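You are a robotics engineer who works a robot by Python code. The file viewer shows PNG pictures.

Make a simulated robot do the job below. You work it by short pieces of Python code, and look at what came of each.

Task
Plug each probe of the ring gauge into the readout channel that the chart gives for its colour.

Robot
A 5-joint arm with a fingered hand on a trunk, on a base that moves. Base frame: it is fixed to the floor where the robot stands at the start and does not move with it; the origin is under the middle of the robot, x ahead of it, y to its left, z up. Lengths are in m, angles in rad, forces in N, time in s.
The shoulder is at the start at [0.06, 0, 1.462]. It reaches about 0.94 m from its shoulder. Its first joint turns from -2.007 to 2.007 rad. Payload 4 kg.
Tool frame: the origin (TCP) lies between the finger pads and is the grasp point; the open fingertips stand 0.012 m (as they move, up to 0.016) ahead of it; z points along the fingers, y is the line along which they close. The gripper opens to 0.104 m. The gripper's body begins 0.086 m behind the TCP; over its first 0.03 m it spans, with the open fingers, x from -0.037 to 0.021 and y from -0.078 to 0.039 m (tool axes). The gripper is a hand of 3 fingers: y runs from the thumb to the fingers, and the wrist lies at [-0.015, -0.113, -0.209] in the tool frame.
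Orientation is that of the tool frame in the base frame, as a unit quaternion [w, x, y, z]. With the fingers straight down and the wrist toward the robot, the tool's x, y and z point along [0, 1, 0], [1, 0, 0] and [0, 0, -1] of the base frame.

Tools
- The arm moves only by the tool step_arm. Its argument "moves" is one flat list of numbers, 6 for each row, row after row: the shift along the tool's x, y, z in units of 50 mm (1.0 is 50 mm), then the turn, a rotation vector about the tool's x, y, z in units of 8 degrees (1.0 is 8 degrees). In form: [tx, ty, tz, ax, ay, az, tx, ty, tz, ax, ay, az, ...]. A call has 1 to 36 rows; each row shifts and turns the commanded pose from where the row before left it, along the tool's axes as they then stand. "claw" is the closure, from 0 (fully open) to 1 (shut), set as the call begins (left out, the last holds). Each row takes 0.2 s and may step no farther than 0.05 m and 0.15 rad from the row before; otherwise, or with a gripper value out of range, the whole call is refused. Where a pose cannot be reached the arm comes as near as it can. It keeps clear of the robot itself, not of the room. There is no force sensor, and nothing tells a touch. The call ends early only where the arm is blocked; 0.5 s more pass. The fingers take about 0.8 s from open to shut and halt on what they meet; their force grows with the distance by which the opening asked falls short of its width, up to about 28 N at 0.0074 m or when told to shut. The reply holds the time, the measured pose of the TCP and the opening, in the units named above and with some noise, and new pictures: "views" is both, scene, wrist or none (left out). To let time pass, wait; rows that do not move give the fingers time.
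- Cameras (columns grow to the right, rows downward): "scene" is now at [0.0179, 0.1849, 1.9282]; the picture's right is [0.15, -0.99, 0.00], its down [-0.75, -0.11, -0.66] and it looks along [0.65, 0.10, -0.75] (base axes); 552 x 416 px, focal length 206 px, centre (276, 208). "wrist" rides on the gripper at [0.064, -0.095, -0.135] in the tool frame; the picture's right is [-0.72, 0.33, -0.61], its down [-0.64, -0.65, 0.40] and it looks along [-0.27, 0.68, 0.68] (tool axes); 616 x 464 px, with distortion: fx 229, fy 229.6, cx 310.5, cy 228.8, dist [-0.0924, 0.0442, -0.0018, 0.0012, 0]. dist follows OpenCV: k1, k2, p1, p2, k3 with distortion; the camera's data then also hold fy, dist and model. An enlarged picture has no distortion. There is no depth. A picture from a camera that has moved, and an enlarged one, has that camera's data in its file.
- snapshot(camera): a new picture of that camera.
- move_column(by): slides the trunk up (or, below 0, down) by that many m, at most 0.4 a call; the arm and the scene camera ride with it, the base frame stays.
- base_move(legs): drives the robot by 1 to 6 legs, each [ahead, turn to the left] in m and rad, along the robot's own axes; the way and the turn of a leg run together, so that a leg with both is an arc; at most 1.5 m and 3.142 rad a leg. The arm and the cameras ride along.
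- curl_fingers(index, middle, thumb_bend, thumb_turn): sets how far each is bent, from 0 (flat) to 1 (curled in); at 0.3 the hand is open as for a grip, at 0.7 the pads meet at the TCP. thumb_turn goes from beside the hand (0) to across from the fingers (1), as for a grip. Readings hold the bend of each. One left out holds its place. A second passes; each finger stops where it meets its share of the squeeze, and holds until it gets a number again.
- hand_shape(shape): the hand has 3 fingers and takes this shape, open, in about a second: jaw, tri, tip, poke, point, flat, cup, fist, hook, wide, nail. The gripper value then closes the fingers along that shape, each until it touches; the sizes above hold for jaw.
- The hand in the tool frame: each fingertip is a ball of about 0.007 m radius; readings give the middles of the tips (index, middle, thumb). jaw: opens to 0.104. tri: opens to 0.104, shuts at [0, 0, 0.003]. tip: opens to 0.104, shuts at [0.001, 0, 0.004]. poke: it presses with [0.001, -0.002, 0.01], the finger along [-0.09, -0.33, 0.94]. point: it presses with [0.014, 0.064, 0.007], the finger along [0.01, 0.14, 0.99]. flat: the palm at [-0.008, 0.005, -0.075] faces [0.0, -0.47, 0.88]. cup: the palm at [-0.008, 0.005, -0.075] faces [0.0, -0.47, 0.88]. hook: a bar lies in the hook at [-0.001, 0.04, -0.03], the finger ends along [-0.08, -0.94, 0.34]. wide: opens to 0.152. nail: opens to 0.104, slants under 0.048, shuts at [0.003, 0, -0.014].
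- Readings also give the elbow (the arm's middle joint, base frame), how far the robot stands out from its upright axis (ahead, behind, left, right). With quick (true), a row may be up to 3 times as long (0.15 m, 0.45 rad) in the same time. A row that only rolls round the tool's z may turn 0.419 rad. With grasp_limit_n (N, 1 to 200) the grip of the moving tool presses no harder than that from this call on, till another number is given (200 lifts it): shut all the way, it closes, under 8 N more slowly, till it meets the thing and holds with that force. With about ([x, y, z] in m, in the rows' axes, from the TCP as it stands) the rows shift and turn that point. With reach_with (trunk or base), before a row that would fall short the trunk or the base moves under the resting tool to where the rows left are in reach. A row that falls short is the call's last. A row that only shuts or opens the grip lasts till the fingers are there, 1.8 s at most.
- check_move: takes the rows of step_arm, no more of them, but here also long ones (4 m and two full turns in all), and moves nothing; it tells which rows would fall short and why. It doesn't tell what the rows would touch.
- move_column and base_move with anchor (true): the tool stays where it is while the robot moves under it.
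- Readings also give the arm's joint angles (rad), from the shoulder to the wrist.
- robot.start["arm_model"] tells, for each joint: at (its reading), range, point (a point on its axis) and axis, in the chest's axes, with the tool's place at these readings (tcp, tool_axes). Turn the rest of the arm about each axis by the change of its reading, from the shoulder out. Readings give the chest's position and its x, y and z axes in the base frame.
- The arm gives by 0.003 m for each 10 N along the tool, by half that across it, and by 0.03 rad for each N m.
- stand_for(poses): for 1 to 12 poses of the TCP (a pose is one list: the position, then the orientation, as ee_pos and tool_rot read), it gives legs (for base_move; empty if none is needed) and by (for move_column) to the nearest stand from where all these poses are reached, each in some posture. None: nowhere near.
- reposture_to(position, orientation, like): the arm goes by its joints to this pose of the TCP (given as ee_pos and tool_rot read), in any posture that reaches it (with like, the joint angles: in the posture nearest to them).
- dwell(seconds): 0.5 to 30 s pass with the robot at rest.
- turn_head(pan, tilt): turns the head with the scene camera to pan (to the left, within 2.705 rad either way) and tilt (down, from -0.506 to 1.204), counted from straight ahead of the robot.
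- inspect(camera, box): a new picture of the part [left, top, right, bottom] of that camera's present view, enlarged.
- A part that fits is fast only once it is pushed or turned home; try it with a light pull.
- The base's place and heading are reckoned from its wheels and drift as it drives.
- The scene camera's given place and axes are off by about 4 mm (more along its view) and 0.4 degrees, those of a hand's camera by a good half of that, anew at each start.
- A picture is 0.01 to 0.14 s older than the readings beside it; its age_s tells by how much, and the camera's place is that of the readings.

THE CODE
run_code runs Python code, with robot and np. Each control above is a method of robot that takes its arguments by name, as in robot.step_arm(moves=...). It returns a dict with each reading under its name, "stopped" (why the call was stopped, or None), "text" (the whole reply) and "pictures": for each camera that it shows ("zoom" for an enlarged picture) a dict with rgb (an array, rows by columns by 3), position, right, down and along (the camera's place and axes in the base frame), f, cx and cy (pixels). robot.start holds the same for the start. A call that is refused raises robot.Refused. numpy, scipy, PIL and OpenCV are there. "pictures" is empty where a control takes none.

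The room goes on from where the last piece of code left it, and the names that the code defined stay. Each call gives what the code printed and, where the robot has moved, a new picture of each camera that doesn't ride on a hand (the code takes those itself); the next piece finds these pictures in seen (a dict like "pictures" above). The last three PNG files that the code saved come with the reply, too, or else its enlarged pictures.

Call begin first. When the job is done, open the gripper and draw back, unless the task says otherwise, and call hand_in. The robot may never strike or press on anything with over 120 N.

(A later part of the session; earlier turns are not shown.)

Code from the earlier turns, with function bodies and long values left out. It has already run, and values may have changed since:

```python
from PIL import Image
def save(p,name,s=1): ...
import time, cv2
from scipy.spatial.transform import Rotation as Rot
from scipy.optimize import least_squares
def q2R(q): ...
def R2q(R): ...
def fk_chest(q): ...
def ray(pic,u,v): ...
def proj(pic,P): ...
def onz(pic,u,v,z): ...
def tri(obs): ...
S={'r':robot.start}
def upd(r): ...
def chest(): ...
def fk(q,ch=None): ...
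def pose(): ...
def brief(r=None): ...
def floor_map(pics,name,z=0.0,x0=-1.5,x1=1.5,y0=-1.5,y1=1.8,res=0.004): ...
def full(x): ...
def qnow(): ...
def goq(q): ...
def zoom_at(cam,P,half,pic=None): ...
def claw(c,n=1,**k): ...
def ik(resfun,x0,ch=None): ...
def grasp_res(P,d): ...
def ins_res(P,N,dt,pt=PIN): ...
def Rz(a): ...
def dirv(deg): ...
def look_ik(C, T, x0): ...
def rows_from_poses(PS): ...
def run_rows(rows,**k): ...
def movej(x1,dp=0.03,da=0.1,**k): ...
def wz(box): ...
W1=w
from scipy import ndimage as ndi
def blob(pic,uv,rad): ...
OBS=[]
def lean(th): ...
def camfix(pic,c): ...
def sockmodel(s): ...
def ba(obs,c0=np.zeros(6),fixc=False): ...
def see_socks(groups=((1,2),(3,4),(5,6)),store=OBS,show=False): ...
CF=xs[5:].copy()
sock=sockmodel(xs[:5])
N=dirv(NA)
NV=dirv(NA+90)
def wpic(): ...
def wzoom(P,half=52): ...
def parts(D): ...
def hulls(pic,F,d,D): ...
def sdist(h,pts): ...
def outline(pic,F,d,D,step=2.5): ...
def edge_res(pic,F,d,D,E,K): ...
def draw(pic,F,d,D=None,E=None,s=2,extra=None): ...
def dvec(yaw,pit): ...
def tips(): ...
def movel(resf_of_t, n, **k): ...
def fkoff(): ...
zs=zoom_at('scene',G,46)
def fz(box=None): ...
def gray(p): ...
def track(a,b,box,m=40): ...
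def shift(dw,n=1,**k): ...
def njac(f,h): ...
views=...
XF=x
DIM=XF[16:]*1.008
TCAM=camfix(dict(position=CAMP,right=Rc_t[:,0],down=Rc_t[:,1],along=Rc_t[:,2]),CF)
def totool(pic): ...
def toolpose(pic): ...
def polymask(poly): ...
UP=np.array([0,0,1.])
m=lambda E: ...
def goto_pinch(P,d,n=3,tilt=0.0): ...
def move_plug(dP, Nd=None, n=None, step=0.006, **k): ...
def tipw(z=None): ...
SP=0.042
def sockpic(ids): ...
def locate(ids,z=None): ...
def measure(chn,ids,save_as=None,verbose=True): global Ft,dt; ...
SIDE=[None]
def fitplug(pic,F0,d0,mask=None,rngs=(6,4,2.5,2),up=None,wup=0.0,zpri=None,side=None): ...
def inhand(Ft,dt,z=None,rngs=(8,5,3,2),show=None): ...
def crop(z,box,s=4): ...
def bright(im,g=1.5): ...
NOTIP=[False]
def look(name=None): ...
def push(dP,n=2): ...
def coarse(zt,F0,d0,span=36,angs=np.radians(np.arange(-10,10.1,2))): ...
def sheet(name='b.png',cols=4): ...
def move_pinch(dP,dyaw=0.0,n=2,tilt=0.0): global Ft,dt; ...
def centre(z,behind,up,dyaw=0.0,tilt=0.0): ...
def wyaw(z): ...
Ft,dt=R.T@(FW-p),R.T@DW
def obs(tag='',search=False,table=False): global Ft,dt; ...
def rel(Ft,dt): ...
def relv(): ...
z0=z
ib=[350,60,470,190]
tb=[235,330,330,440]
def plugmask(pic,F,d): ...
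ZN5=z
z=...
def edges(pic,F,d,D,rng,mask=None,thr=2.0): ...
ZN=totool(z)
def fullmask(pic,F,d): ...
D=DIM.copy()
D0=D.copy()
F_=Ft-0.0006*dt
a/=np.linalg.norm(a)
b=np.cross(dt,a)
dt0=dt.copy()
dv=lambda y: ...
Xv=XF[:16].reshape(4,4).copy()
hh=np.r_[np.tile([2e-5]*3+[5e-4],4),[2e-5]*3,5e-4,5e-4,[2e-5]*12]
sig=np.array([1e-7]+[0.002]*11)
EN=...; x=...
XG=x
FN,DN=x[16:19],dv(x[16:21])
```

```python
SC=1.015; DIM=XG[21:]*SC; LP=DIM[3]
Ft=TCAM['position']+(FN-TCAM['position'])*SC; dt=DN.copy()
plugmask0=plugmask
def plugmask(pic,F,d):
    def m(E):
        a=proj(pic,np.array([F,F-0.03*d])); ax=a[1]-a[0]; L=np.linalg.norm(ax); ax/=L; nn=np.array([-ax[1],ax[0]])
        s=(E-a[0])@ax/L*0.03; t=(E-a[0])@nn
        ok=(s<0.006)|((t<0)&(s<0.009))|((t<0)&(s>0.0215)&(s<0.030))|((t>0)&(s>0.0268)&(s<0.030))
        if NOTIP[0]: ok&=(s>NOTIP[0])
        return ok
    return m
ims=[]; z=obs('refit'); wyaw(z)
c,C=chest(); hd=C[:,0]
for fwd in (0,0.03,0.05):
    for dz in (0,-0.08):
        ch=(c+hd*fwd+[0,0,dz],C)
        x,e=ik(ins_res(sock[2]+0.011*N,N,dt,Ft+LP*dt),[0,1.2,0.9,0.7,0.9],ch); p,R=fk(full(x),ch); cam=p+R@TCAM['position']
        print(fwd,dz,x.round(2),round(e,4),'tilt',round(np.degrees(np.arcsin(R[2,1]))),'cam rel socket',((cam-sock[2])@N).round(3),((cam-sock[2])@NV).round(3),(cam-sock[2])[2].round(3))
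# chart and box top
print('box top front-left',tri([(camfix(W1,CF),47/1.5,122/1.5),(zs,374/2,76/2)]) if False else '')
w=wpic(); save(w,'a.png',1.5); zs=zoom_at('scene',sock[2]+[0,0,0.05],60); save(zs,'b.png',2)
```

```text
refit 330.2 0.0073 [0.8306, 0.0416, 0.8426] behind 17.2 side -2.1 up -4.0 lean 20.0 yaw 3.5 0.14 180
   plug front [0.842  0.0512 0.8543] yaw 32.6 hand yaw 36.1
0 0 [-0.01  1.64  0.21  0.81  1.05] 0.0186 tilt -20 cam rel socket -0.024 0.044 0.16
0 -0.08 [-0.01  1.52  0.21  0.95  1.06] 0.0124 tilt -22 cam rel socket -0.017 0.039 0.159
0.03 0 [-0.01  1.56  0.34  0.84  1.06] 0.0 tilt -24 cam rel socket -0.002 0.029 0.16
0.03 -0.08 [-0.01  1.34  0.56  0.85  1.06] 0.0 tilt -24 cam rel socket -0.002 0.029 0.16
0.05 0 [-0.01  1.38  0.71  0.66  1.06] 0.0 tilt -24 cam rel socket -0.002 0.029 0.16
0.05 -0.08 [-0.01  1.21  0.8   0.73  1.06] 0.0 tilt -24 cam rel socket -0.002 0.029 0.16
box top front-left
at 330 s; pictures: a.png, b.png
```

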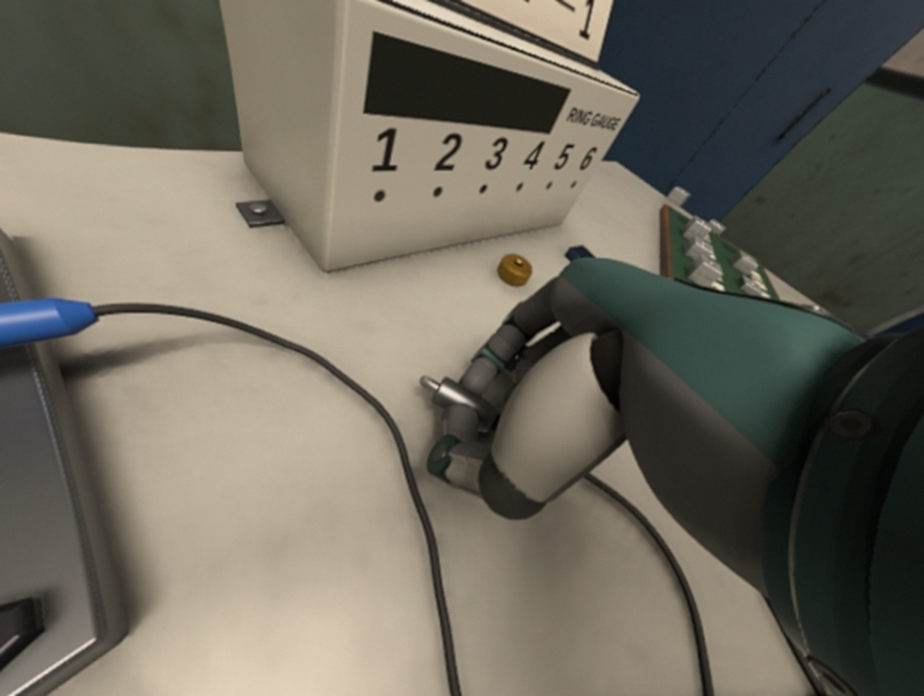

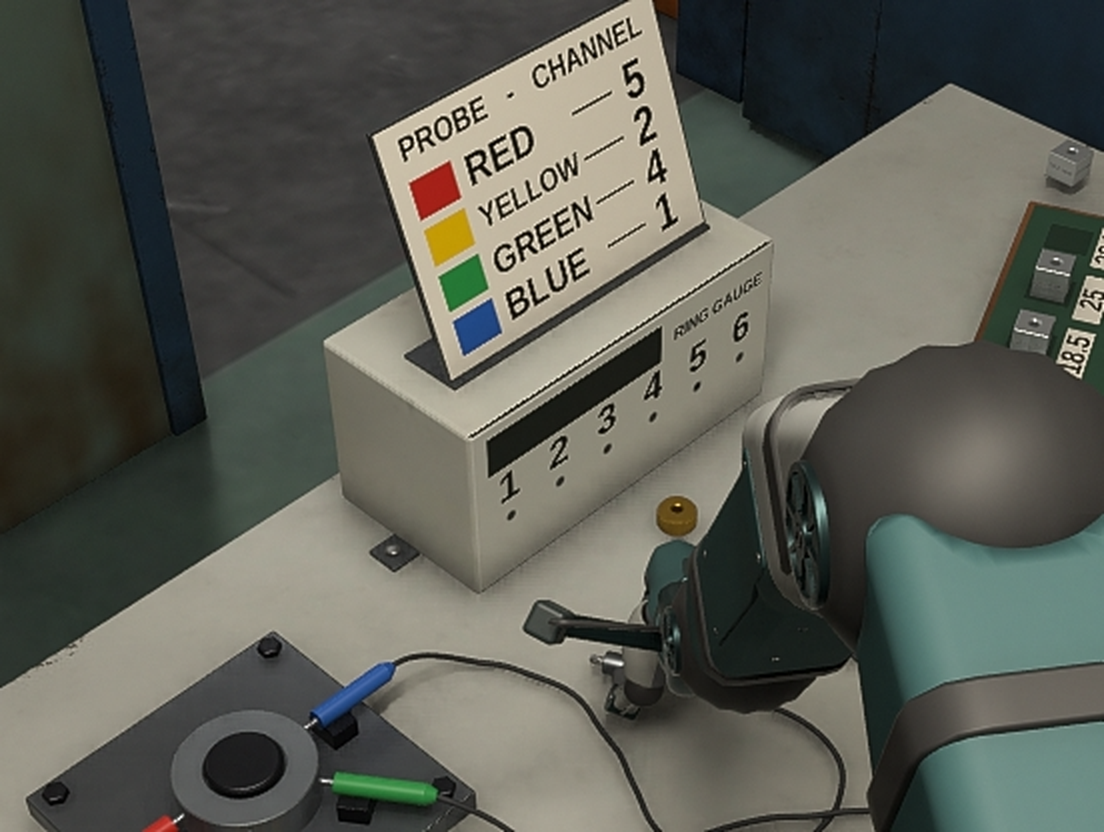

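```python
ims=[]; SIDE[0]=None
shift([0,0,0.016],3); obs('up')
shift([0,0,0.016],3); obs('up')
r=upd(robot.move_column(by=-0.09,anchor=True)); brief(); obs('column')
r=upd(robot.base_move(legs=[[0.03,0]])); brief(); print(r['text'][-200:]); obs('base')
sheet()
```

```text
up 331.4 0.0073 [0.8324, 0.0412, 0.8596] behind 17.2 side -2.1 up -4.0 lean 20.0 yaw 3.6 0.18 171
up 332.3 0.0073 [0.8309, 0.0399, 0.875] behind 17.2 side -1.6 up -5.0 lean 18.9 yaw 3.4 0.22 185
{'time_s': 334.2, 'ee_pos': [0.8315, 0.0398, 0.8766], 'tool_rot': [-0.038, 0.935, 0.307, 0.171], 'gripper_width': 0.0073, 'joint angles': [0.0, 0.888, 0.0, 1.543, 0.0, -0.045, 0.524], 'robot x, y, heading': [0.1654, 0.3917, -0.53], 'chest position': [0.1681, 0.3935, 1.1236]}
column 334.2 0.0073 [0.8315, 0.0398, 0.8766] behind 17.2 side -1.6 up -5.0 lean 18.6 yaw 3.4 0.2 184
{'time_s': 335.3, 'ee_pos': [0.8572, 0.0234, 0.8741], 'tool_rot': [-0.037, 0.936, 0.307, 0.171], 'gripper_width': 0.0073, 'joint angles': [0.0, 0.89, 0.0, 1.543, 0.0, -0.045, 0.524], 'robot x, y, heading': [0.1904, 0.379, -0.533], 'chest position': [0.1935, 0.3779, 1.1224]}
ds out: [0.799, 0.286, 0.326, 0.326]
chest position: [0.1935, 0.3779, 1.1224]
chest axes: [[0.8614, -0.5079, -0.0008], [0.5079, 0.8614, -0.0001], [0.0007, -0.0003, 1.0]]
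head pan, tilt: [-0.15, 0.799]
base 335.3 0.0073 [0.8572, 0.0234, 0.8741] behind 17.2 side -1.5 up -5.0 lean 18.5 yaw 3.6 0.2 177
at 335 s; pictures: scene, b.png
```

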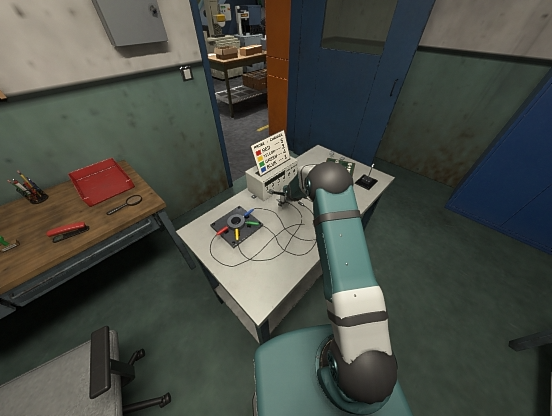

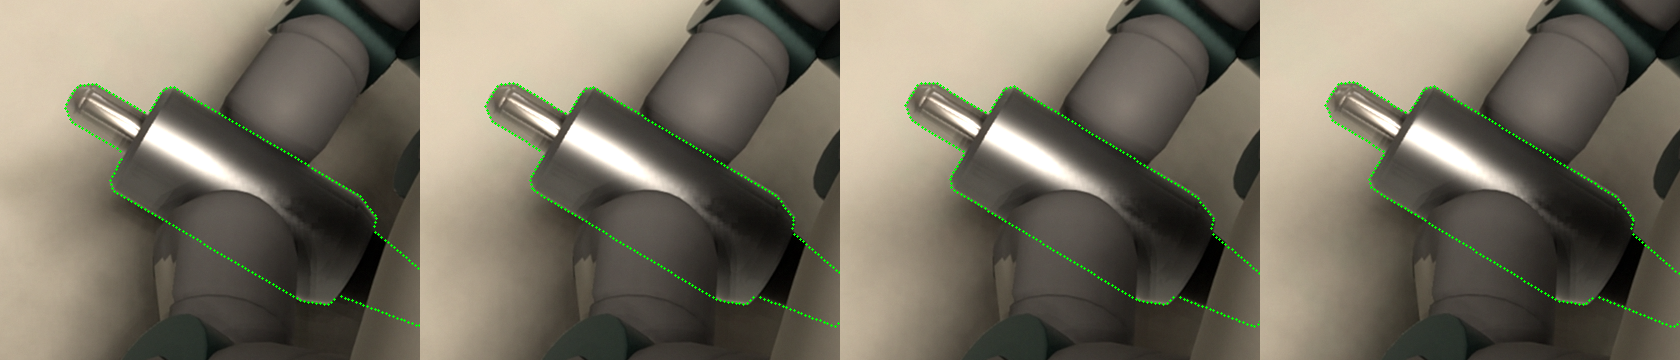

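```python
ims=[]
T,dw=tipw(); tgt=sock[2]-0.045*N
x,e=ik(ins_res(sock[2]+0.011*N,N,dt,Ft+LP*dt),[0,1.2,0.9,0.7,0.9]); print(x,e)
move_plug(tgt-T,N); upd(robot.dwell(seconds=0.5)); brief()
def blob(pic,uv,rad,amin=0.06):
    g=pic['rgb'].astype(float).mean(2); H,W=g.shape
    u,v=uv
    if u<rad*1.5 or v<rad*1.5 or u>W-rad*1.5 or v>H-rad*1.5: return None
    R_=int(rad*3.2); u0,v0=max(0,int(u)-R_),max(0,int(v)-R_); s=ndi.gaussian_filter(g[v0:int(v)+R_,u0:int(u)+R_],0.6)
    bg=np.percentile(s,70); m=s<bg*0.7
    lab,n=ndi.label(m); best=None
    for i in range(1,n+1):
        mm=ndi.binary_fill_holes(lab==i); A=mm.sum()
        if mm[0].any() or mm[-1].any() or mm[:,0].any() or mm[:,-1].any(): continue
        if A<amin*np.pi*rad**2 or A>2.0*np.pi*rad**2: continue
        md=ndi.binary_dilation(mm,iterations=2); lo=np.percentile(s[mm],40); wt=np.clip((0.85*bg-s)/(0.85*bg-max(lo,0.5*bg)),0,1)*md
        cy,cx=ndi.center_of_mass(wt); dd=np.hypot(cx+u0-u,cy+v0-v)
        if best is None or dd<best[0]: best=(dd,cx+u0,cy+v0,A)
    return None if best is None else (best[1],best[2])
def measure(chn,ids,save_as=None):
    z=obs('  plug')
    za,y,found,er,skm=locate(ids)
    p,R=toolpose(za); T=p+R@(Ft+LP*dt); dw=R@dt; e=T-skm[chn]
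    print('  found',found,'res %.2f'%er,'adj',(y*1e3).round(1),'| tip-socket mm: along %.2f left %.2f up %.2f | yaw %.1f pitch %.1f'%(e@N*1e3,e@NV*1e3,e[2]*1e3,np.degrees(np.arcsin(dw@NV)),np.degrees(np.arcsin(dw[2]))))
    S['za']=za; S['skm']=skm
    if save_as: Image.fromarray(draw(za,p+R@Ft,dw,extra=[skm[i] for i in skm])).save(save_as)
    return e,dw
e,dw=measure(2,[1,2,3,4,5,6],'a.png')
zs=zoom_at('scene',sock[2]-0.02*N,46); save(zs,'b.png',2)
```

```text
[-0.016   1.3698  0.449   0.9526  1.0503] 7.63936802965269e-11
{'time_s': 341.3, 'ee_pos': [0.879, -0.0088, 0.8829], 'tool_rot': [-0.215, 0.963, 0.054, 0.152], 'gripper_width': 0.0073, 'joint angles': [0.031, 1.089, 0.0, 1.004, 0.0, 0.663, 1.0], 'robot x, y, heading': [0.1904, 0.379, -0.533], 'chest position': [0.1937, 0.3788, 1.1233]}
  plug 341.3 0.0073 [0.879, -0.0088, 0.8829] behind 17.2 side -1.3 up -5.4 lean 18.1 yaw 4.0 0.48 163
  found [1, 2, 3, 4, 5, 6] res 0.04 adj [ 0.6 -1.5  0.9  1.9  0.2  0.5] | tip-socket mm: along -46.56 left -0.09 up 2.76 | yaw -0.5 pitch 0.3
at 341 s; pictures: scene, a.png, b.png
```

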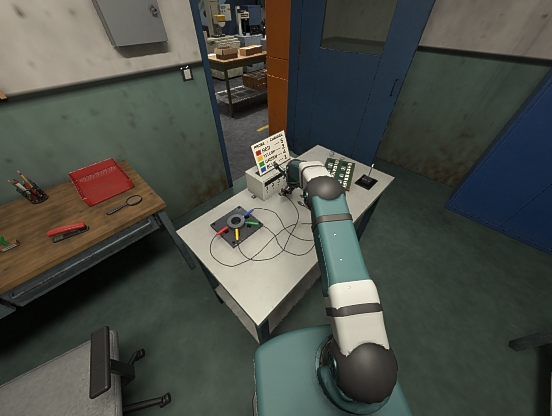

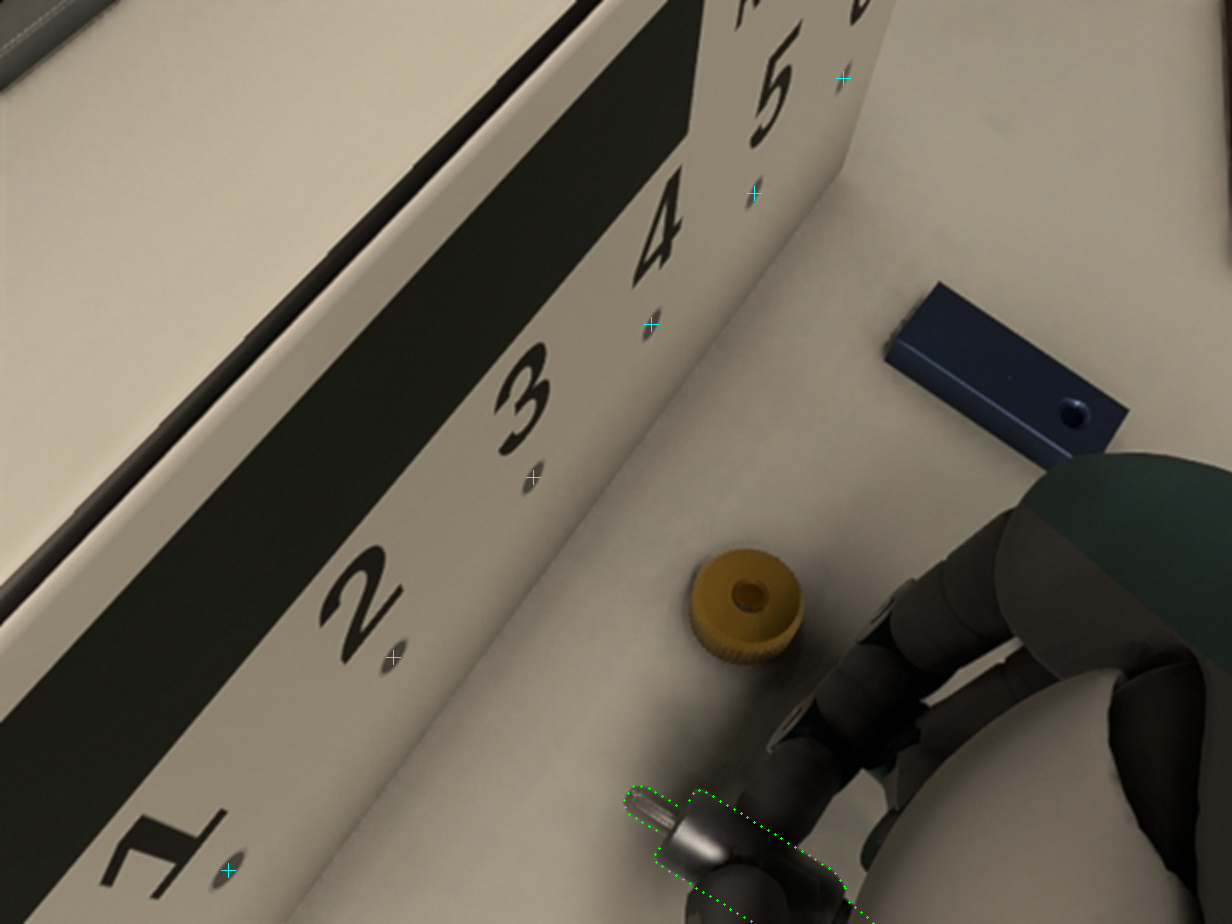

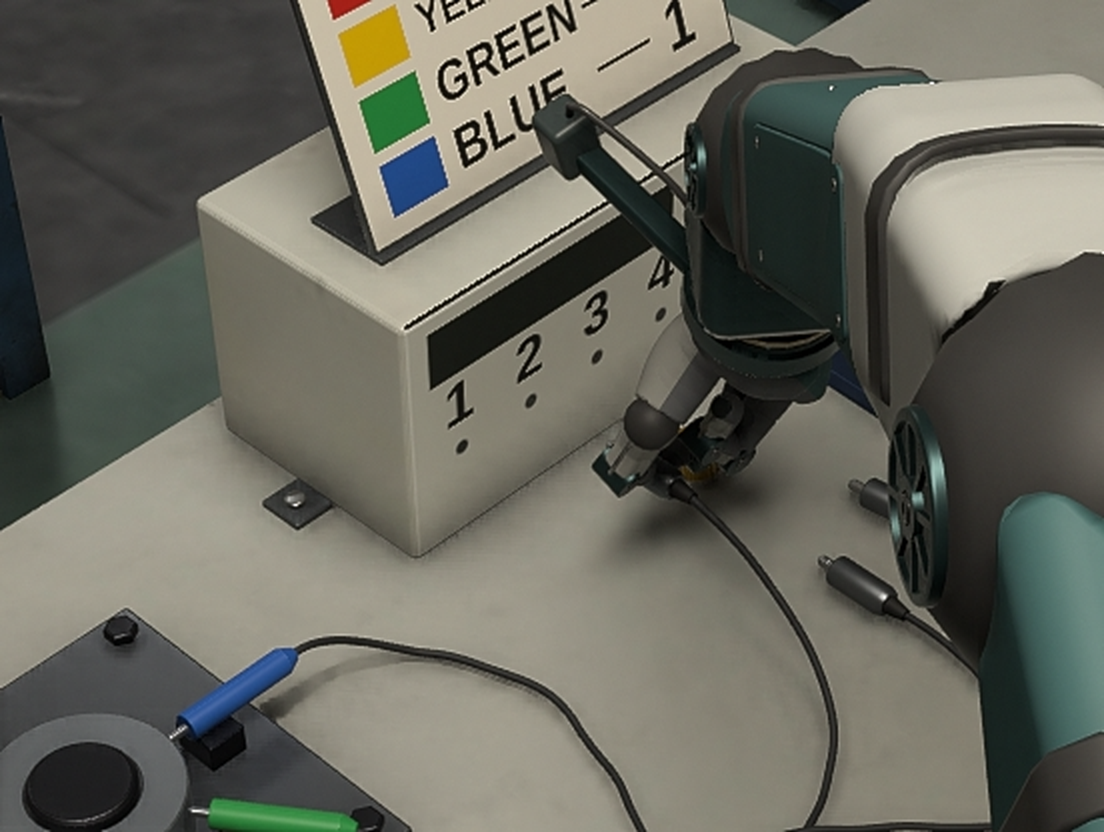

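```python
def scene_reg(ids,centre_pt):
    zs=zoom_at('scene',centre_pt,46); skm=S['skm']; ob={}
    off=np.zeros(2)
    for it in range(2):
        ob={}
        for i in ids:
            pv=proj(zs,skm[i])[0]+off; rad=0.0034*zs['f']/((skm[i]-zs['position'])@zs['along']); b=blob(zs,pv,rad*(1.8 if it==0 else 1.1),amin=0.1)
            if b is not None: ob[i]=np.array(b)
        off=np.median([ob[i]-proj(zs,skm[i])[0] for i in ob],0)
    def adj(y):
        o=dict(zs); Q=Rot.from_rotvec(y[3:]).as_matrix(); o['position']=zs['position']+y[:3]
        for k in ('right','down','along'): o[k]=Q@zs[k]
        return o
    f=lambda y: np.r_[np.concatenate([(proj(adj(y),skm[i])[0]-ob[i])/0.15 for i in ob]),y[3:]/0.007,y[:3]/0.005]
    s=least_squares(f,np.zeros(6),x_scale=1e-3); print('scene reg',list(ob),off.round(1),(s.x*1e3).round(1),(s.fun[:-6]*0.15).round(2))
    return adj(s.x)
def scene_check(ids,name='b.png',dl=(0.0,)):
    za=S['za']; p,R=toolpose(za); Fw=p+R@Ft; dw=R@dt; zs=scene_reg(ids,Fw); rayd=(Fw-0.035*dw-za['position']); rayd/=np.linalg.norm(rayd)
    c=proj(zs,Fw-0.033*dw)[0]; box=[int(c[0])-35,int(c[1])-28,int(c[0])+35,int(c[1])+28]; out=[]; s=8
    raw=bright(crop(zs,box,s),1.7); out.append(raw.copy())
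    for d_ in dl:
        im=raw.copy()
        for q in outline(zs,Fw+rayd*d_,dw,DIM,1.0)[0]: cv2.circle(im,(int((q[0]-box[0]+.5)*s),int((q[1]-box[1]+.5)*s)),1,(0,255,0),-1)
        out.append(im)
    while len(out)%2: out.append(np.zeros_like(raw))
    Image.fromarray(np.vstack([np.hstack(out[i:i+2]) for i in range(0,len(out),2)])).save(name); return zs
zs=scene_check([1,2,3,4],dl=(-0.002,0,0.002))
```

```text
scene reg [1, 2, 3, 4] [5.2 0.9] [ 0.9  1.8  0.9  2.1 -2.2  0.6] [-0.01 -0.01 -0.    0.01  0.01 -0.01  0.01  0.  ]
at 341 s; pictures: b.png
```

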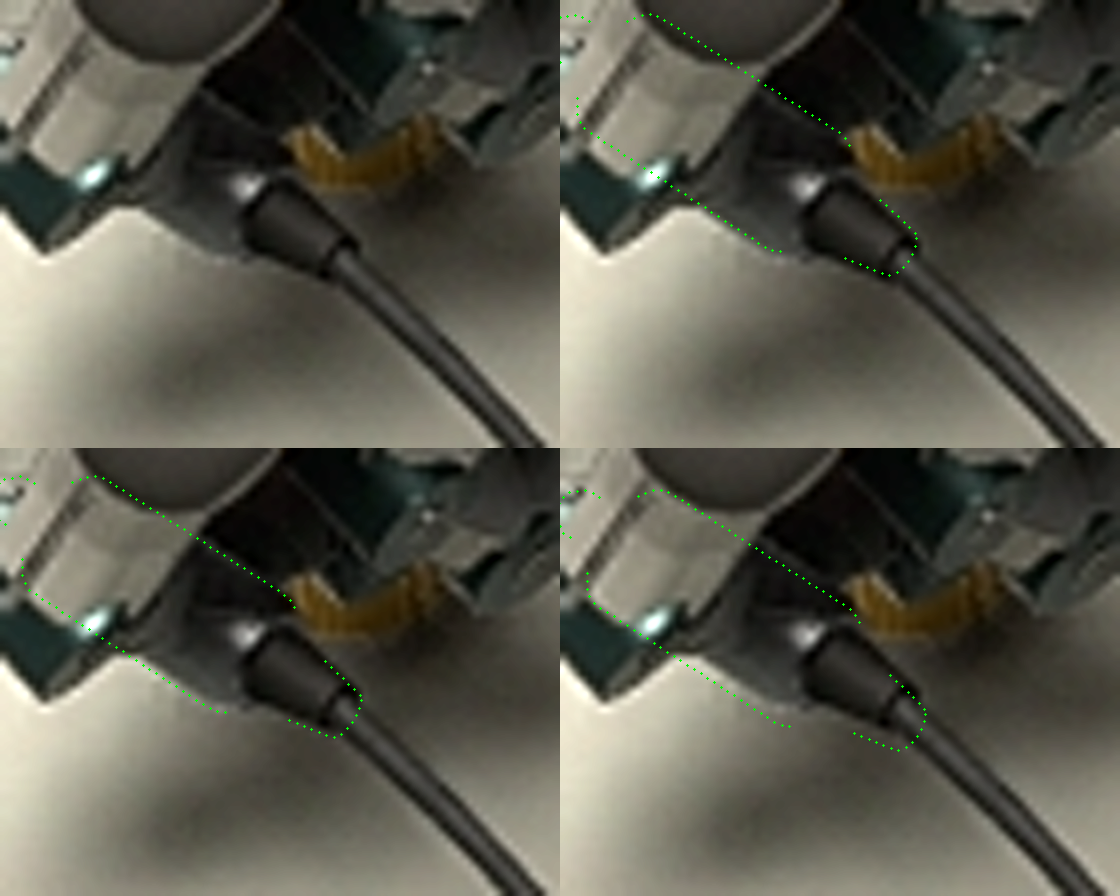

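```python
def joint_fit(chn,ids,sids,name=None,fitw=True):
    global Ft,dt
    zt=totool(fz()); za,y,found,er,skm=locate(ids); S['za']=za; S['skm']=skm; p,R=toolpose(za)
    zs=scene_reg(sids,p+R@Ft); zst=dict(zs); zst['position']=R.T@(zs['position']-p)
    for k in ('right','down','along'): zst[k]=R.T@zs[k]
    a=np.cross(dt,[0,1,0]); a/=np.linalg.norm(a); b=np.cross(dt,a); d0=dt.copy(); dv=lambda y:(d0+y[3]*a+y[4]*b)/np.linalg.norm(d0+y[3]*a+y[4]*b)
    y=np.r_[Ft,0,0,0]; h=np.r_[[2e-5]*3,5e-4,5e-4,5e-4]
    def smask(F,d):
        def m(E):
            aa=proj(zst,np.array([F,F-0.03*d])); ax=aa[1]-aa[0]; L=np.linalg.norm(ax); ax/=L; nn=np.array([-ax[1],ax[0]]); s=(E-aa[0])@ax/L*0.03; t=(E-aa[0])@nn
            return ((t>1.5)&(s>0.020)&(s<0.041))|((t<-1.5)&(s>0.034)&(s<0.042))
        return m
    def dense(F,d,rng):
        g=ndi.spline_filter(ndi.gaussian_filter(zst['rgb'].astype(float).mean(2),0.5)); P,Nn,K=outline(zst,F,d,DIM,0.8); t=np.arange(-rng,rng+0.01,0.1)
        X=P[:,None,:]+Nn[:,None,:]*t[None,:,None]; I=ndi.map_coordinates(g,[X[...,1],X[...,0]],order=3,mode='mirror',prefilter=False); G=np.gradient(I,0.1,axis=1); j=G.argmax(1)
        E=X[np.arange(len(P)),j]; ok=(G.max(1)>4)&(j>0)&(j<len(t)-1)&smask(F,d)(E); return E[ok],K[ok]
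    rob=lambda r,c:np.sign(r)*np.sqrt(2*c*c*np.log1p(r*r/c/c))
    for rng in (4,3,2):
        Ew=edges(zt,y[:3],dv(y),DIM*(1+y[5]),rng,plugmask(zt,y[:3],dv(y))); Es=dense(y[:3],dv(y),rng*0.5+0.3)
        f=lambda y: np.r_[rob(edge_res(zt,y[:3],dv(y),DIM*(1+y[5]),*Ew),0.5),2*rob(edge_res(zst,y[:3],dv(y),DIM,*Es),0.4),y[5]/0.01,y[3:5]/0.01]
        s=least_squares(f,y,jac=njac(f,h),x_scale=h*50,max_nfev=30); y=s.x
    Ft,dt=y[:3],dv(y); T=p+R@(Ft+LP*dt); dw=R@dt; e=T-skm[chn]
    print('joint',rel(Ft,dt),'scale %.4f'%y[5],'n',len(Ew[0]),len(Es[0]),'res',np.median(np.abs(edge_res(zt,Ft,dt,DIM*(1+y[5]),*Ew))).round(2),np.median(np.abs(edge_res(zst,Ft,dt,DIM,*Es))).round(2))
    print('  found',found,'adj',er.__round__(2),'| tip-socket mm: along %.2f left %.2f up %.2f | yaw %.1f pitch %.1f'%(e@N*1e3,e@NV*1e3,e[2]*1e3,np.degrees(np.arcsin(dw@NV)),np.degrees(np.arcsin(dw[2]))))
    if name:
        c=proj(zst,Ft-0.03*dt)[0]; box=[int(c[0])-32,int(c[1])-29,int(c[0])+32,int(c[1])+29]; im=bright(crop(zst,box,8),1.7)
        for q in outline(zst,Ft,dt,DIM,1.5)[0]: cv2.circle(im,(int((q[0]-box[0]+.5)*8),int((q[1]-box[1]+.5)*8)),1,(0,255,0),-1)
        for q in Es[0]: cv2.circle(im,(int((q[0]-box[0]+.5)*8),int((q[1]-box[1]+.5)*8)),1,(255,0,0),-1)
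        Image.fromarray(np.hstack([im[:462],bright(draw(zt,Ft,dt,DIM*(1+y[5]),Ew[0],s=1),1.6)])).save(name)
    return e,dw
e,dw=joint_fit(2,[1,2,3,4,5,6],[1,2,3,4],'a.png')
e,dw=joint_fit(2,[1,2,3,4,5,6],[1,2,3,4])
move_plug(-0.02*N-e,N); upd(robot.dwell(seconds=0.5))
e,dw=joint_fit(2,[1,2,3,4,5,6],[1,2,3],'b.png'); save(S['za'],'c.png',2)
```

```text
scene reg [1, 2, 3, 4] [5.2 0.9] [ 0.9  1.8  0.9  2.1 -2.2  0.6] [-0.01 -0.01 -0.    0.01  0.   -0.    0.01 -0.  ]
joint behind 17.2 side -1.9 up -4.5 lean 18.0 yaw 3.9 scale -0.0067 n 163 30 res 0.55 0.08
  found [1, 2, 3, 4, 5, 6] adj 0.03 | tip-socket mm: along -46.56 left 0.09 up 3.88 | yaw -0.6 pitch 0.5
scene reg [1, 2, 3, 4] [5.2 0.9] [ 0.9  1.8  0.9  2.1 -2.3  0.6] [-0.01 -0.01 -0.01  0.01  0.   -0.    0.01  0.  ]
joint behind 17.2 side -1.9 up -4.4 lean 17.7 yaw 3.7 scale -0.0067 n 162 30 res 0.53 0.1
  found [1, 2, 3, 4, 5, 6] adj 0.02 | tip-socket mm: along -46.57 left 0.15 up 4.11 | yaw -0.5 pitch 0.8
Traceback (most recent call last):
  File "code67", line 35, in <module>
    e,dw=joint_fit(2,[1,2,3,4,5,6],[1,2,3],'b.png'); save(S['za'],'c.png',2)
         ~~~~~~~~~^^^^^^^^^^^^^^^^^^^^^^^^^^^^^^^^^
  File "code67", line 4, in joint_fit
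    zt=totool(fz()); za,y,found,er,skm=locate(ids); S['za']=za; S['skm']=skm; p,R=toolpose(za)
                                       ~~~~~~^^^^^
  File "code47", line 18, in locate
    s=least_squares(f,np.zeros(6),x_scale=1e-3)
  File "code47", line 17, in <lambda>
    f=lambda y: np.r_[np.concatenate([(proj(adj(y),skm[i])[0]-ob[i])/0.15 for i in ob]),y[3:]/0.003,y[:3]/0.01]
                      ~~~~~~~~~~~~~~^^^^^^^^^^^^^^^^^^^^^^^^^^^^^^^^^^^^^^^^^^^^^^^^^^^
ValueError: need at least one array to concatenate
at 343 s; pictures: scene, a.png
```

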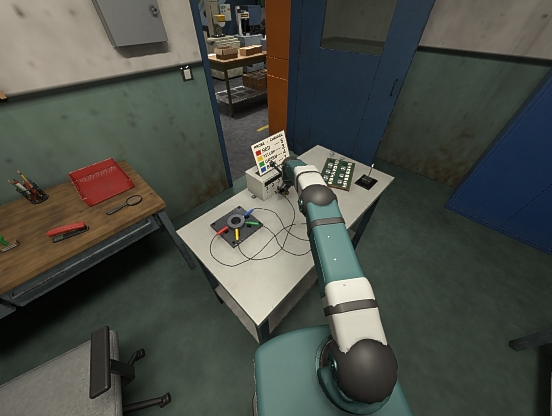

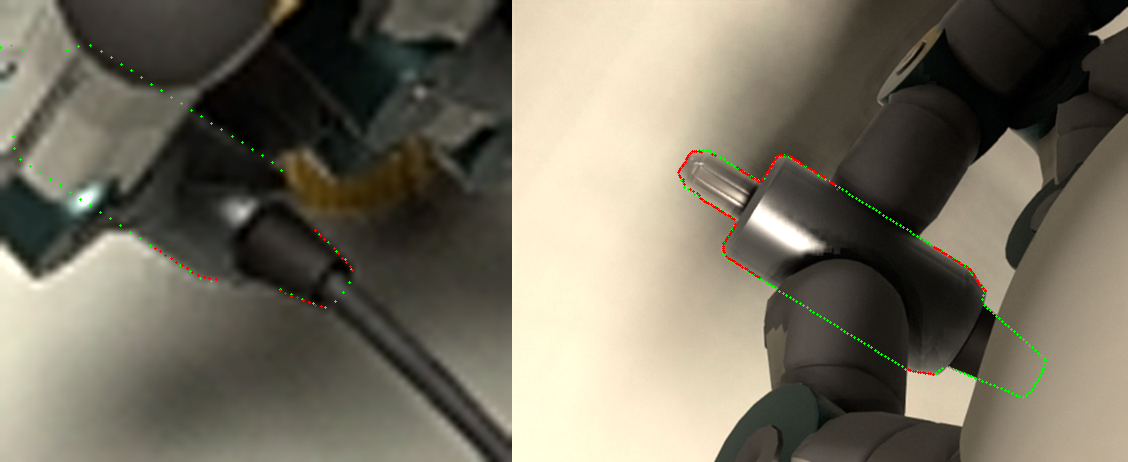

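```python
z=fz([225,205,345,295]); p,R=toolpose(z); skm=S['skm']
T=p+R@(Ft+LP*dt); print((T-skm[2])@N,(T-skm[2])@NV,(T-skm[2])[2])
Image.fromarray(bright(draw(z,p+R@Ft,R@dt,extra=[skm[i] for i in skm]),1.4)).save('a.png')
zs=zoom_at('scene',sock[2]-0.02*N,46); save(zs,'b.png',2); brief()
```

```text
-0.019011289960296697 0.0012547561780664282 0.0008714410063149769
{'time_s': 343.3, 'ee_pos': [0.9055, -0.0043, 0.88], 'tool_rot': [-0.222, 0.963, 0.055, 0.146], 'gripper_width': 0.0073, 'joint angles': [0.009, 1.199, 0.0, 0.791, 0.0, 0.784, 1.014], 'robot x, y, heading': [0.1904, 0.379, -0.533], 'chest position': [0.1937, 0.3788, 1.1233]}
at 343 s; pictures: a.png, b.png
```

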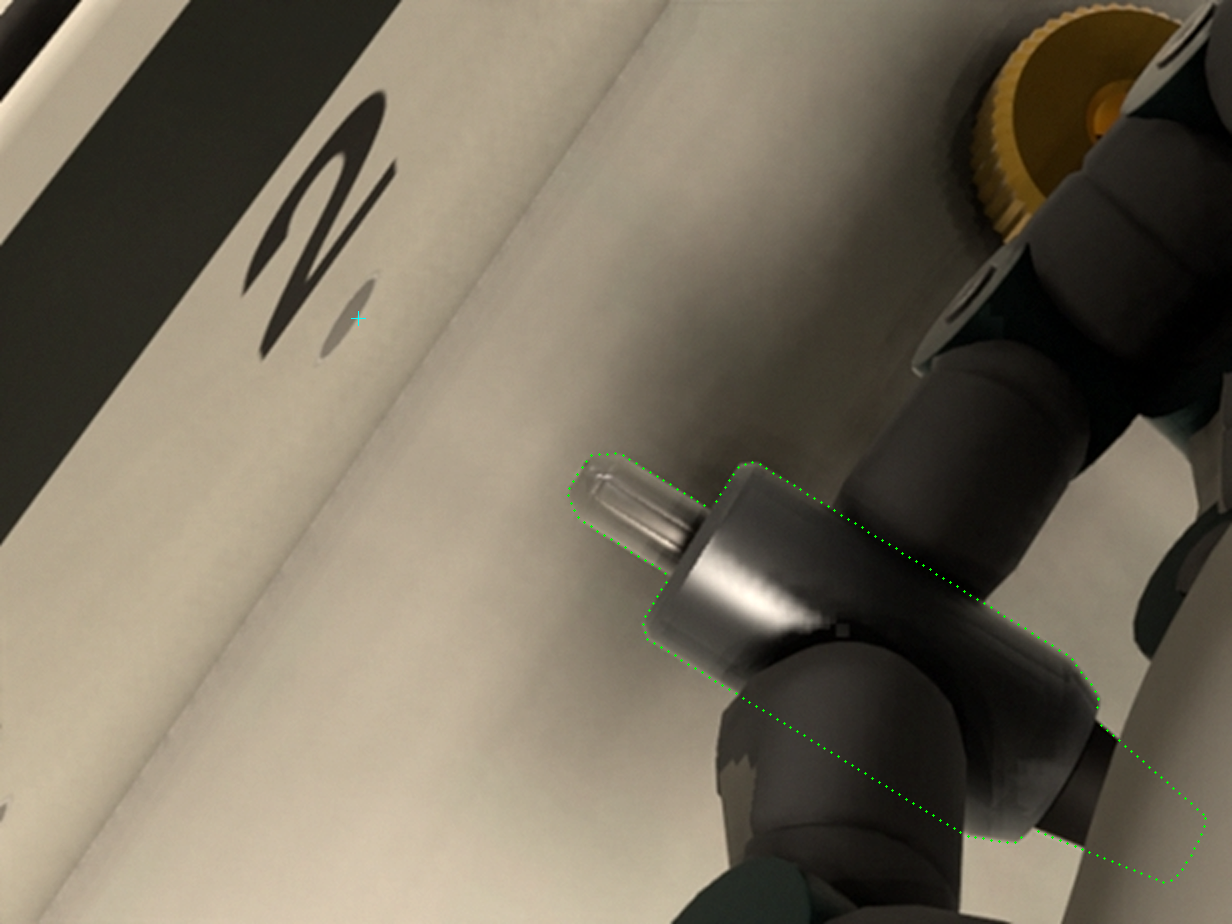

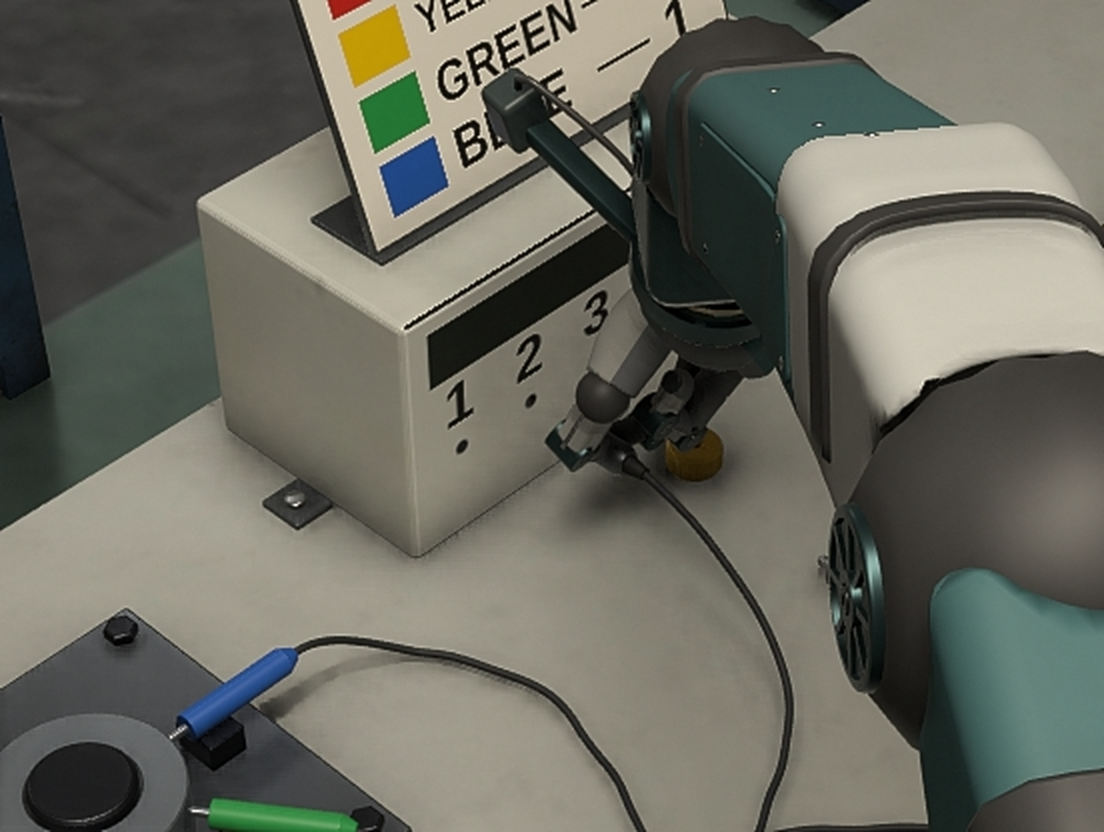

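```python
skm={i:sock[1]-NV*SP*(i-1) for i in range(1,7)}
grp={}
for i,z_,b in OBS: grp.setdefault(tuple(np.round(z_['position'],3)),[]).append((i,z_,b))
RES=0.00025; AV=np.arange(-0.02,0.23,RES); AZ=np.arange(0.066,-0.012,-RES)   # to the right of socket 1, above it
def adjcam(z,y):
    o=dict(z); Q=Rot.from_rotvec(y[3:6]).as_matrix(); o['position']=z['position']+y[:3]
    for k in ('right','down','along'): o[k]=Q@z[k]
    return o
acc=np.zeros((len(AZ),len(AV))); wt=np.zeros_like(acc); GV,GZ=np.meshgrid(AV,AZ); GP=sock[1]-GV[...,None]*NV+GZ[...,None]*UP
for key,L in grp.items():
    if len(L)<6 or (sock[1]-np.array(key))@N<0.15: continue
    f=lambda y: np.r_[np.concatenate([(proj(adjcam(camfix(z_,CF),y),skm[i])[0]-b)/0.2 for i,z_,b in L]),y[3:]/0.003,y[:3]/0.005]
    y=least_squares(f,np.zeros(6),x_scale=1e-3).x
    for z_ in {id(a[1]):a[1] for a in L}.values():
        zz=adjcam(camfix(z_,CF),y); uv=proj(zz,GP.reshape(-1,3)).reshape(GV.shape+(2,)).astype(np.float32); g=gray(zz)
        ok=(uv[...,0]>3)&(uv[...,0]<612)&(uv[...,1]>3)&(uv[...,1]<458); im=cv2.remap(g,uv[...,0],uv[...,1],cv2.INTER_CUBIC)
        bg=np.percentile(im[ok],75); im=np.clip(im/bg,0,1.2); ww=ok*(((sock[1]-np.array(key))@N)/np.linalg.norm(GP-zz['position'],axis=2)**2)**2
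        acc+=im*ww; wt+=ww
TPL=acc/np.maximum(wt,1e-9); TPL[wt==0]=1
bgm=ndi.gaussian_filter(ndi.grey_closing(TPL,size=(130,60)),15); TPLn=np.clip(TPL/bgm,0,1)
TPLb=np.clip((TPLn-0.3)/(0.85-0.3),0,1)
Image.fromarray((np.vstack([TPL/1.2,TPLb])*255).astype(np.uint8)).save('a.png')
```

```text
at 343 s; pictures: a.png
```

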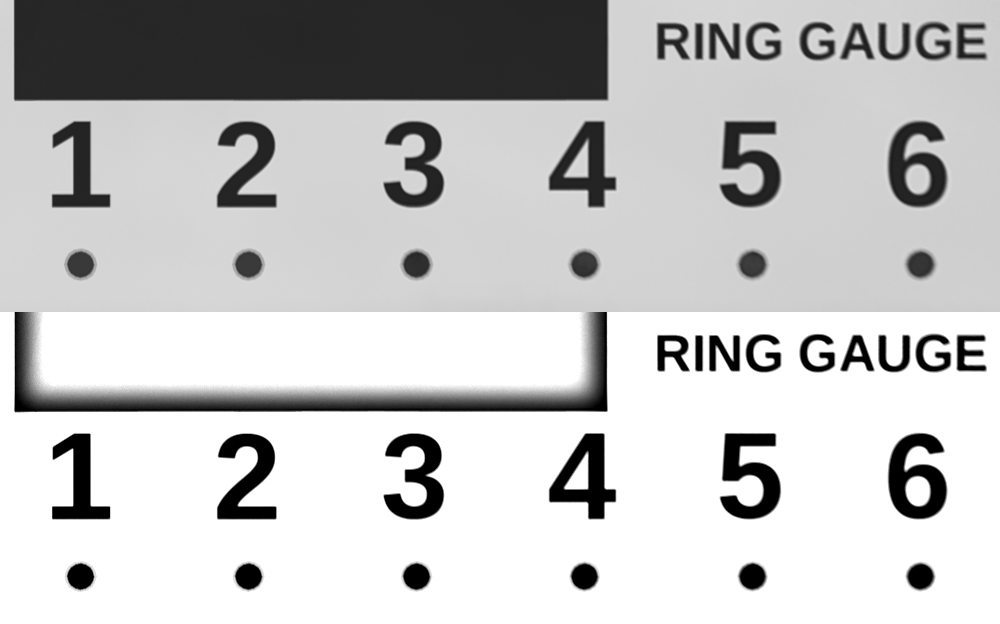

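```python
TPLb=np.clip((TPL-0.3)/(0.85-0.3),0,1).astype(np.float32)
def face_uv(z,ss=1):
    H,W=z['rgb'].shape[:2]; u=(np.arange(W*ss)+0.5)/ss-0.5; v=(np.arange(H*ss)+0.5)/ss-0.5
    x=((u-z['cx'])/z['f'])[None,:]; y=((v-z['cy'])/z['f'])[:,None]
    comp=lambda a:z['along']@a+x*(z['right']@a)+y*(z['down']@a); o=z['position']-sock[1]
    t=-(o@N)/np.maximum(comp(N),1e-6)
    return -(o@NV+t*comp(NV)),o[2]+t*comp(UP)
def render_face(z,sig):
    a,b=face_uv(z,2); im=cv2.remap(TPLb,np.clip((a-AV[0])/RES,-5,2000).astype(np.float32),np.clip((AZ[0]-b)/RES,-5,2000).astype(np.float32),cv2.INTER_LINEAR,borderMode=cv2.BORDER_REPLICATE)
    im=cv2.resize(im,None,fx=0.5,fy=0.5,interpolation=cv2.INTER_AREA); return cv2.GaussianBlur(im,(0,0),sig)
def locate_face(vr=(-0.018,0.15),zr=(0.009,0.055),z=None,y0=None,sigs=(5,2.5,1.0),show=None):
    if z is None:
        w=wpic(); C=np.array([sock[1]-a*NV+b*UP for a in vr for b in (0.0,0.04)]); uv=proj(w,C); c=(uv.min(0)+uv.max(0))/2
        hh=min(max(np.ptp(uv[:,1])/2+6,(np.ptp(uv[:,0])/2+6)*0.753,39),150); hw=hh/0.753; c[0]=np.clip(c[0],hw,616-hw); c[1]=np.clip(c[1],hh,464-hh)
        z=fz([int(round(v)) for v in (c[0]-hw,c[1]-hh,c[0]+hw,c[1]+hh)])
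    g=gray(z); y=np.zeros(6) if y0 is None else y0.copy(); H,W=g.shape; X,Y=np.meshgrid(np.linspace(-1,1,W),np.linspace(-1,1,H))
    for sg in sigs:
        a,b=face_uv(adjcam(z,y)); m=(a>vr[0])&(a<vr[1])&(b>zr[0])&(b<zr[1]); m[:4]=m[-4:]=False; m[:,:4]=m[:,-4:]=False
        st=max(1,int(sg)); mm=np.zeros_like(m); mm[::st,::st]=True; m&=mm
        gs=cv2.GaussianBlur(g,(0,0),np.sqrt(max(sg*sg-0.6,0.1)))[m]; Bm=np.stack([np.ones(m.sum()),X[m],Y[m],X[m]**2,Y[m]**2,X[m]*Y[m]],1); wgt=30/np.sqrt(m.sum())
        def f(y):
            T=render_face(adjcam(z,y),sg)[m]; A=np.hstack([Bm*T[:,None],Bm[:,:3]]); co=np.linalg.lstsq(A,gs,rcond=None)[0]; r=(A@co-gs)/4
            return np.r_[np.sign(r)*np.sqrt(2*np.log1p(r*r))*wgt,y[3:]/0.003,y[:3]/0.01]
        s=least_squares(f,y,jac=njac(f,np.r_[[5e-5]*3,[3e-4]*3]*sg),x_scale=1e-3,max_nfev=12); y=s.x
    er=float(np.sqrt(np.mean((s.fun[:-6]/wgt)**2))); za=adjcam(z,y)
    if show:
        T=render_face(za,1.0); im=bright(z['rgb'],1.3).copy(); ed=(np.abs(T-0.5)<0.15)&m; im[ed]=[255,0,0]; Image.fromarray(cv2.resize(im,None,fx=2,fy=2)).save(show)
    return za,y,er
def report(za,chn,tag=''):
    p,R=toolpose(za); T=p+R@(Ft+LP*dt); dw=R@dt; e=T-skm[chn]
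    print(tag,'tip-socket mm: along %.2f left %.2f up %.2f | yaw %.1f pitch %.1f'%(e@N*1e3,e@NV*1e3,e[2]*1e3,np.degrees(np.arcsin(dw@NV)),np.degrees(np.arcsin(dw[2]))))
    return e,dw
t0=time.time()
za,y,er=locate_face(z=S['za'],zr=(-0.006,0.055)); print('old view, refit',(y*1e3).round(2),er); report(za,2)
za,y,er=locate_face(z=S['za']); print('old view, digits only',(y*1e3).round(2),er); report(za,2)
for vr in [(-0.018,0.15),(-0.018,0.105),(-0.018,0.22)]:
    za,y,er=locate_face(vr,show='a.png'); print((y*1e3).round(2),er); e,dw=report(za,2)
print(time.time()-t0)
```

```text
old view, refit [-0.5   0.17 -0.12 -0.43 -2.01 -0.45] 0.8394935921393203
 tip-socket mm: along -46.76 left 0.26 up 4.03 | yaw -0.5 pitch 0.9
old view, digits only [-0.35  0.15 -0.05 -0.37 -0.8  -0.4 ] 0.7783785629143235
 tip-socket mm: along -46.80 left 0.26 up 4.08 | yaw -0.5 pitch 0.8
[-0.99 -0.65 -0.15  1.29  0.15 -1.1 ] 1.0709254542599613
 tip-socket mm: along -20.10 left 0.92 up 0.69 | yaw 0.0 pitch 0.2
[-0.91 -0.79 -0.1   2.26  0.48 -0.55] 0.9159735984942614
 tip-socket mm: along -20.06 left 0.95 up 0.71 | yaw 0.1 pitch 0.2
[-0.96 -1.02  0.04  3.65  0.82 -0.3 ] 1.2356155071506165
 tip-socket mm: along -20.15 left 0.95 up 0.80 | yaw 0.1 pitch 0.2
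78.99767112731934
at 343 s; pictures: a.png
```

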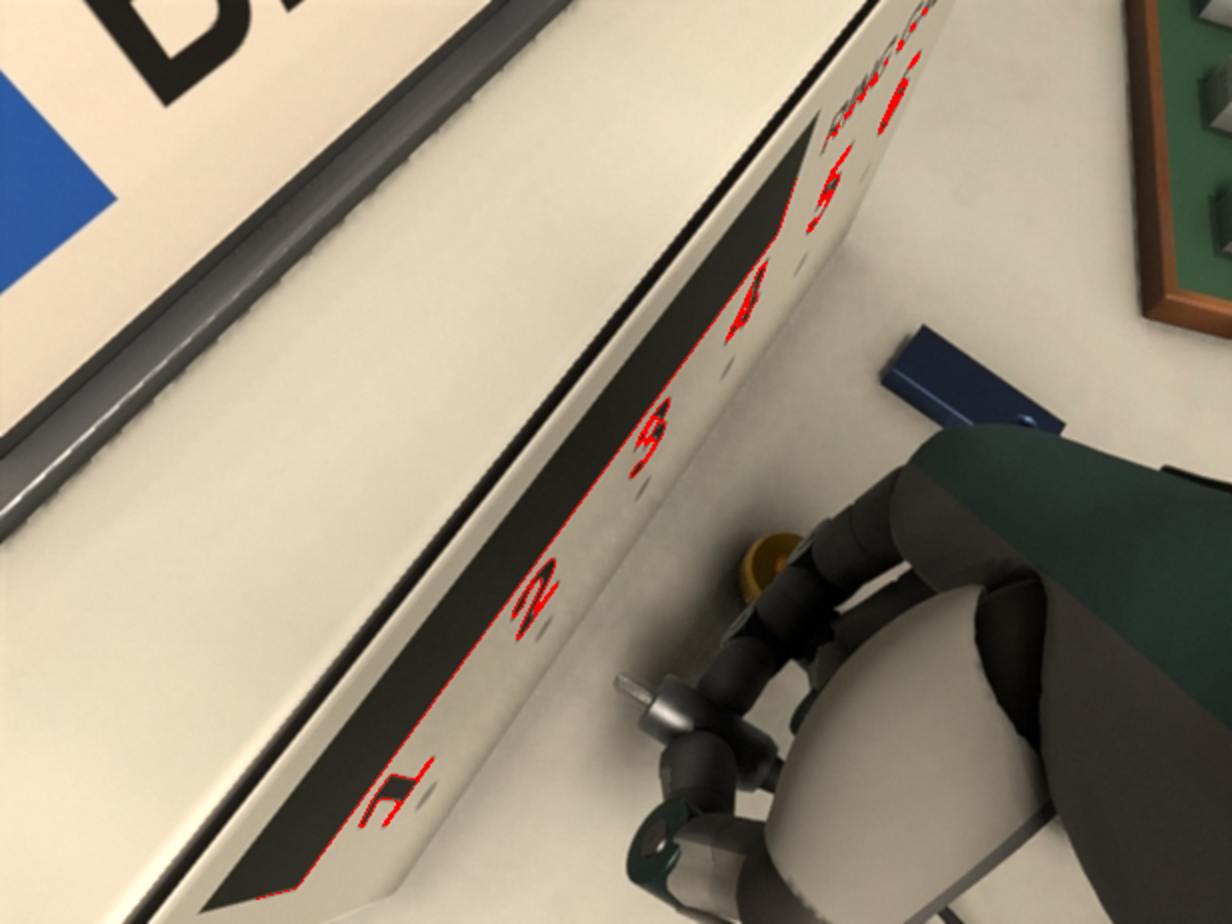

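```python
BIAS=np.array([0,0,0.0003])
zref=fz(); PB=[150,145,270,270]
def step_to(along,chn,vr,e,keepdir=False,bias=None):
    b=BIAS if bias is None else bias
    move_plug(along*N+b-e,None if keepdir else N,step=0.004); upd(robot.dwell(seconds=0.5))
    za,y,er=locate_face(vr,sigs=(4,1.2)); z=fz(); S['za']=za; S['z']=z
    print('   adj',(y*1e3).round(1),'res %.2f'%er,'plug in hand',track(zref,z,PB,30),S['r']['ee_pos'])
    return report(za,chn)
VR=(-0.018,0.15)
e,dw=step_to(-0.008,2,VR,e)
e,dw=step_to(-0.002,2,VR,e)
Image.fromarray(bright(crop(S['z'],[0,0,616,462],2),1.4)).save('a.png')
```

```text
adj [-0.6  0.1  0.6 -0.7 -2.9 -1.6] res 1.22 plug in hand (array([-0.1, -0. ]), 0.98) [0.9186, -0.0032, 0.8791]
 tip-socket mm: along -7.83 left 0.14 up 0.08 | yaw 0.1 pitch -0.1
   adj [-0.3 -1.6  3.3 -1.9 -0.1  1.5] res 1.27 plug in hand (array([ 0., -0.]), 0.95) [0.9238, -0.0032, 0.8792]
 tip-socket mm: along -2.12 left -0.45 up 0.70 | yaw -0.2 pitch -0.0
at 346 s; pictures: scene, a.png
```

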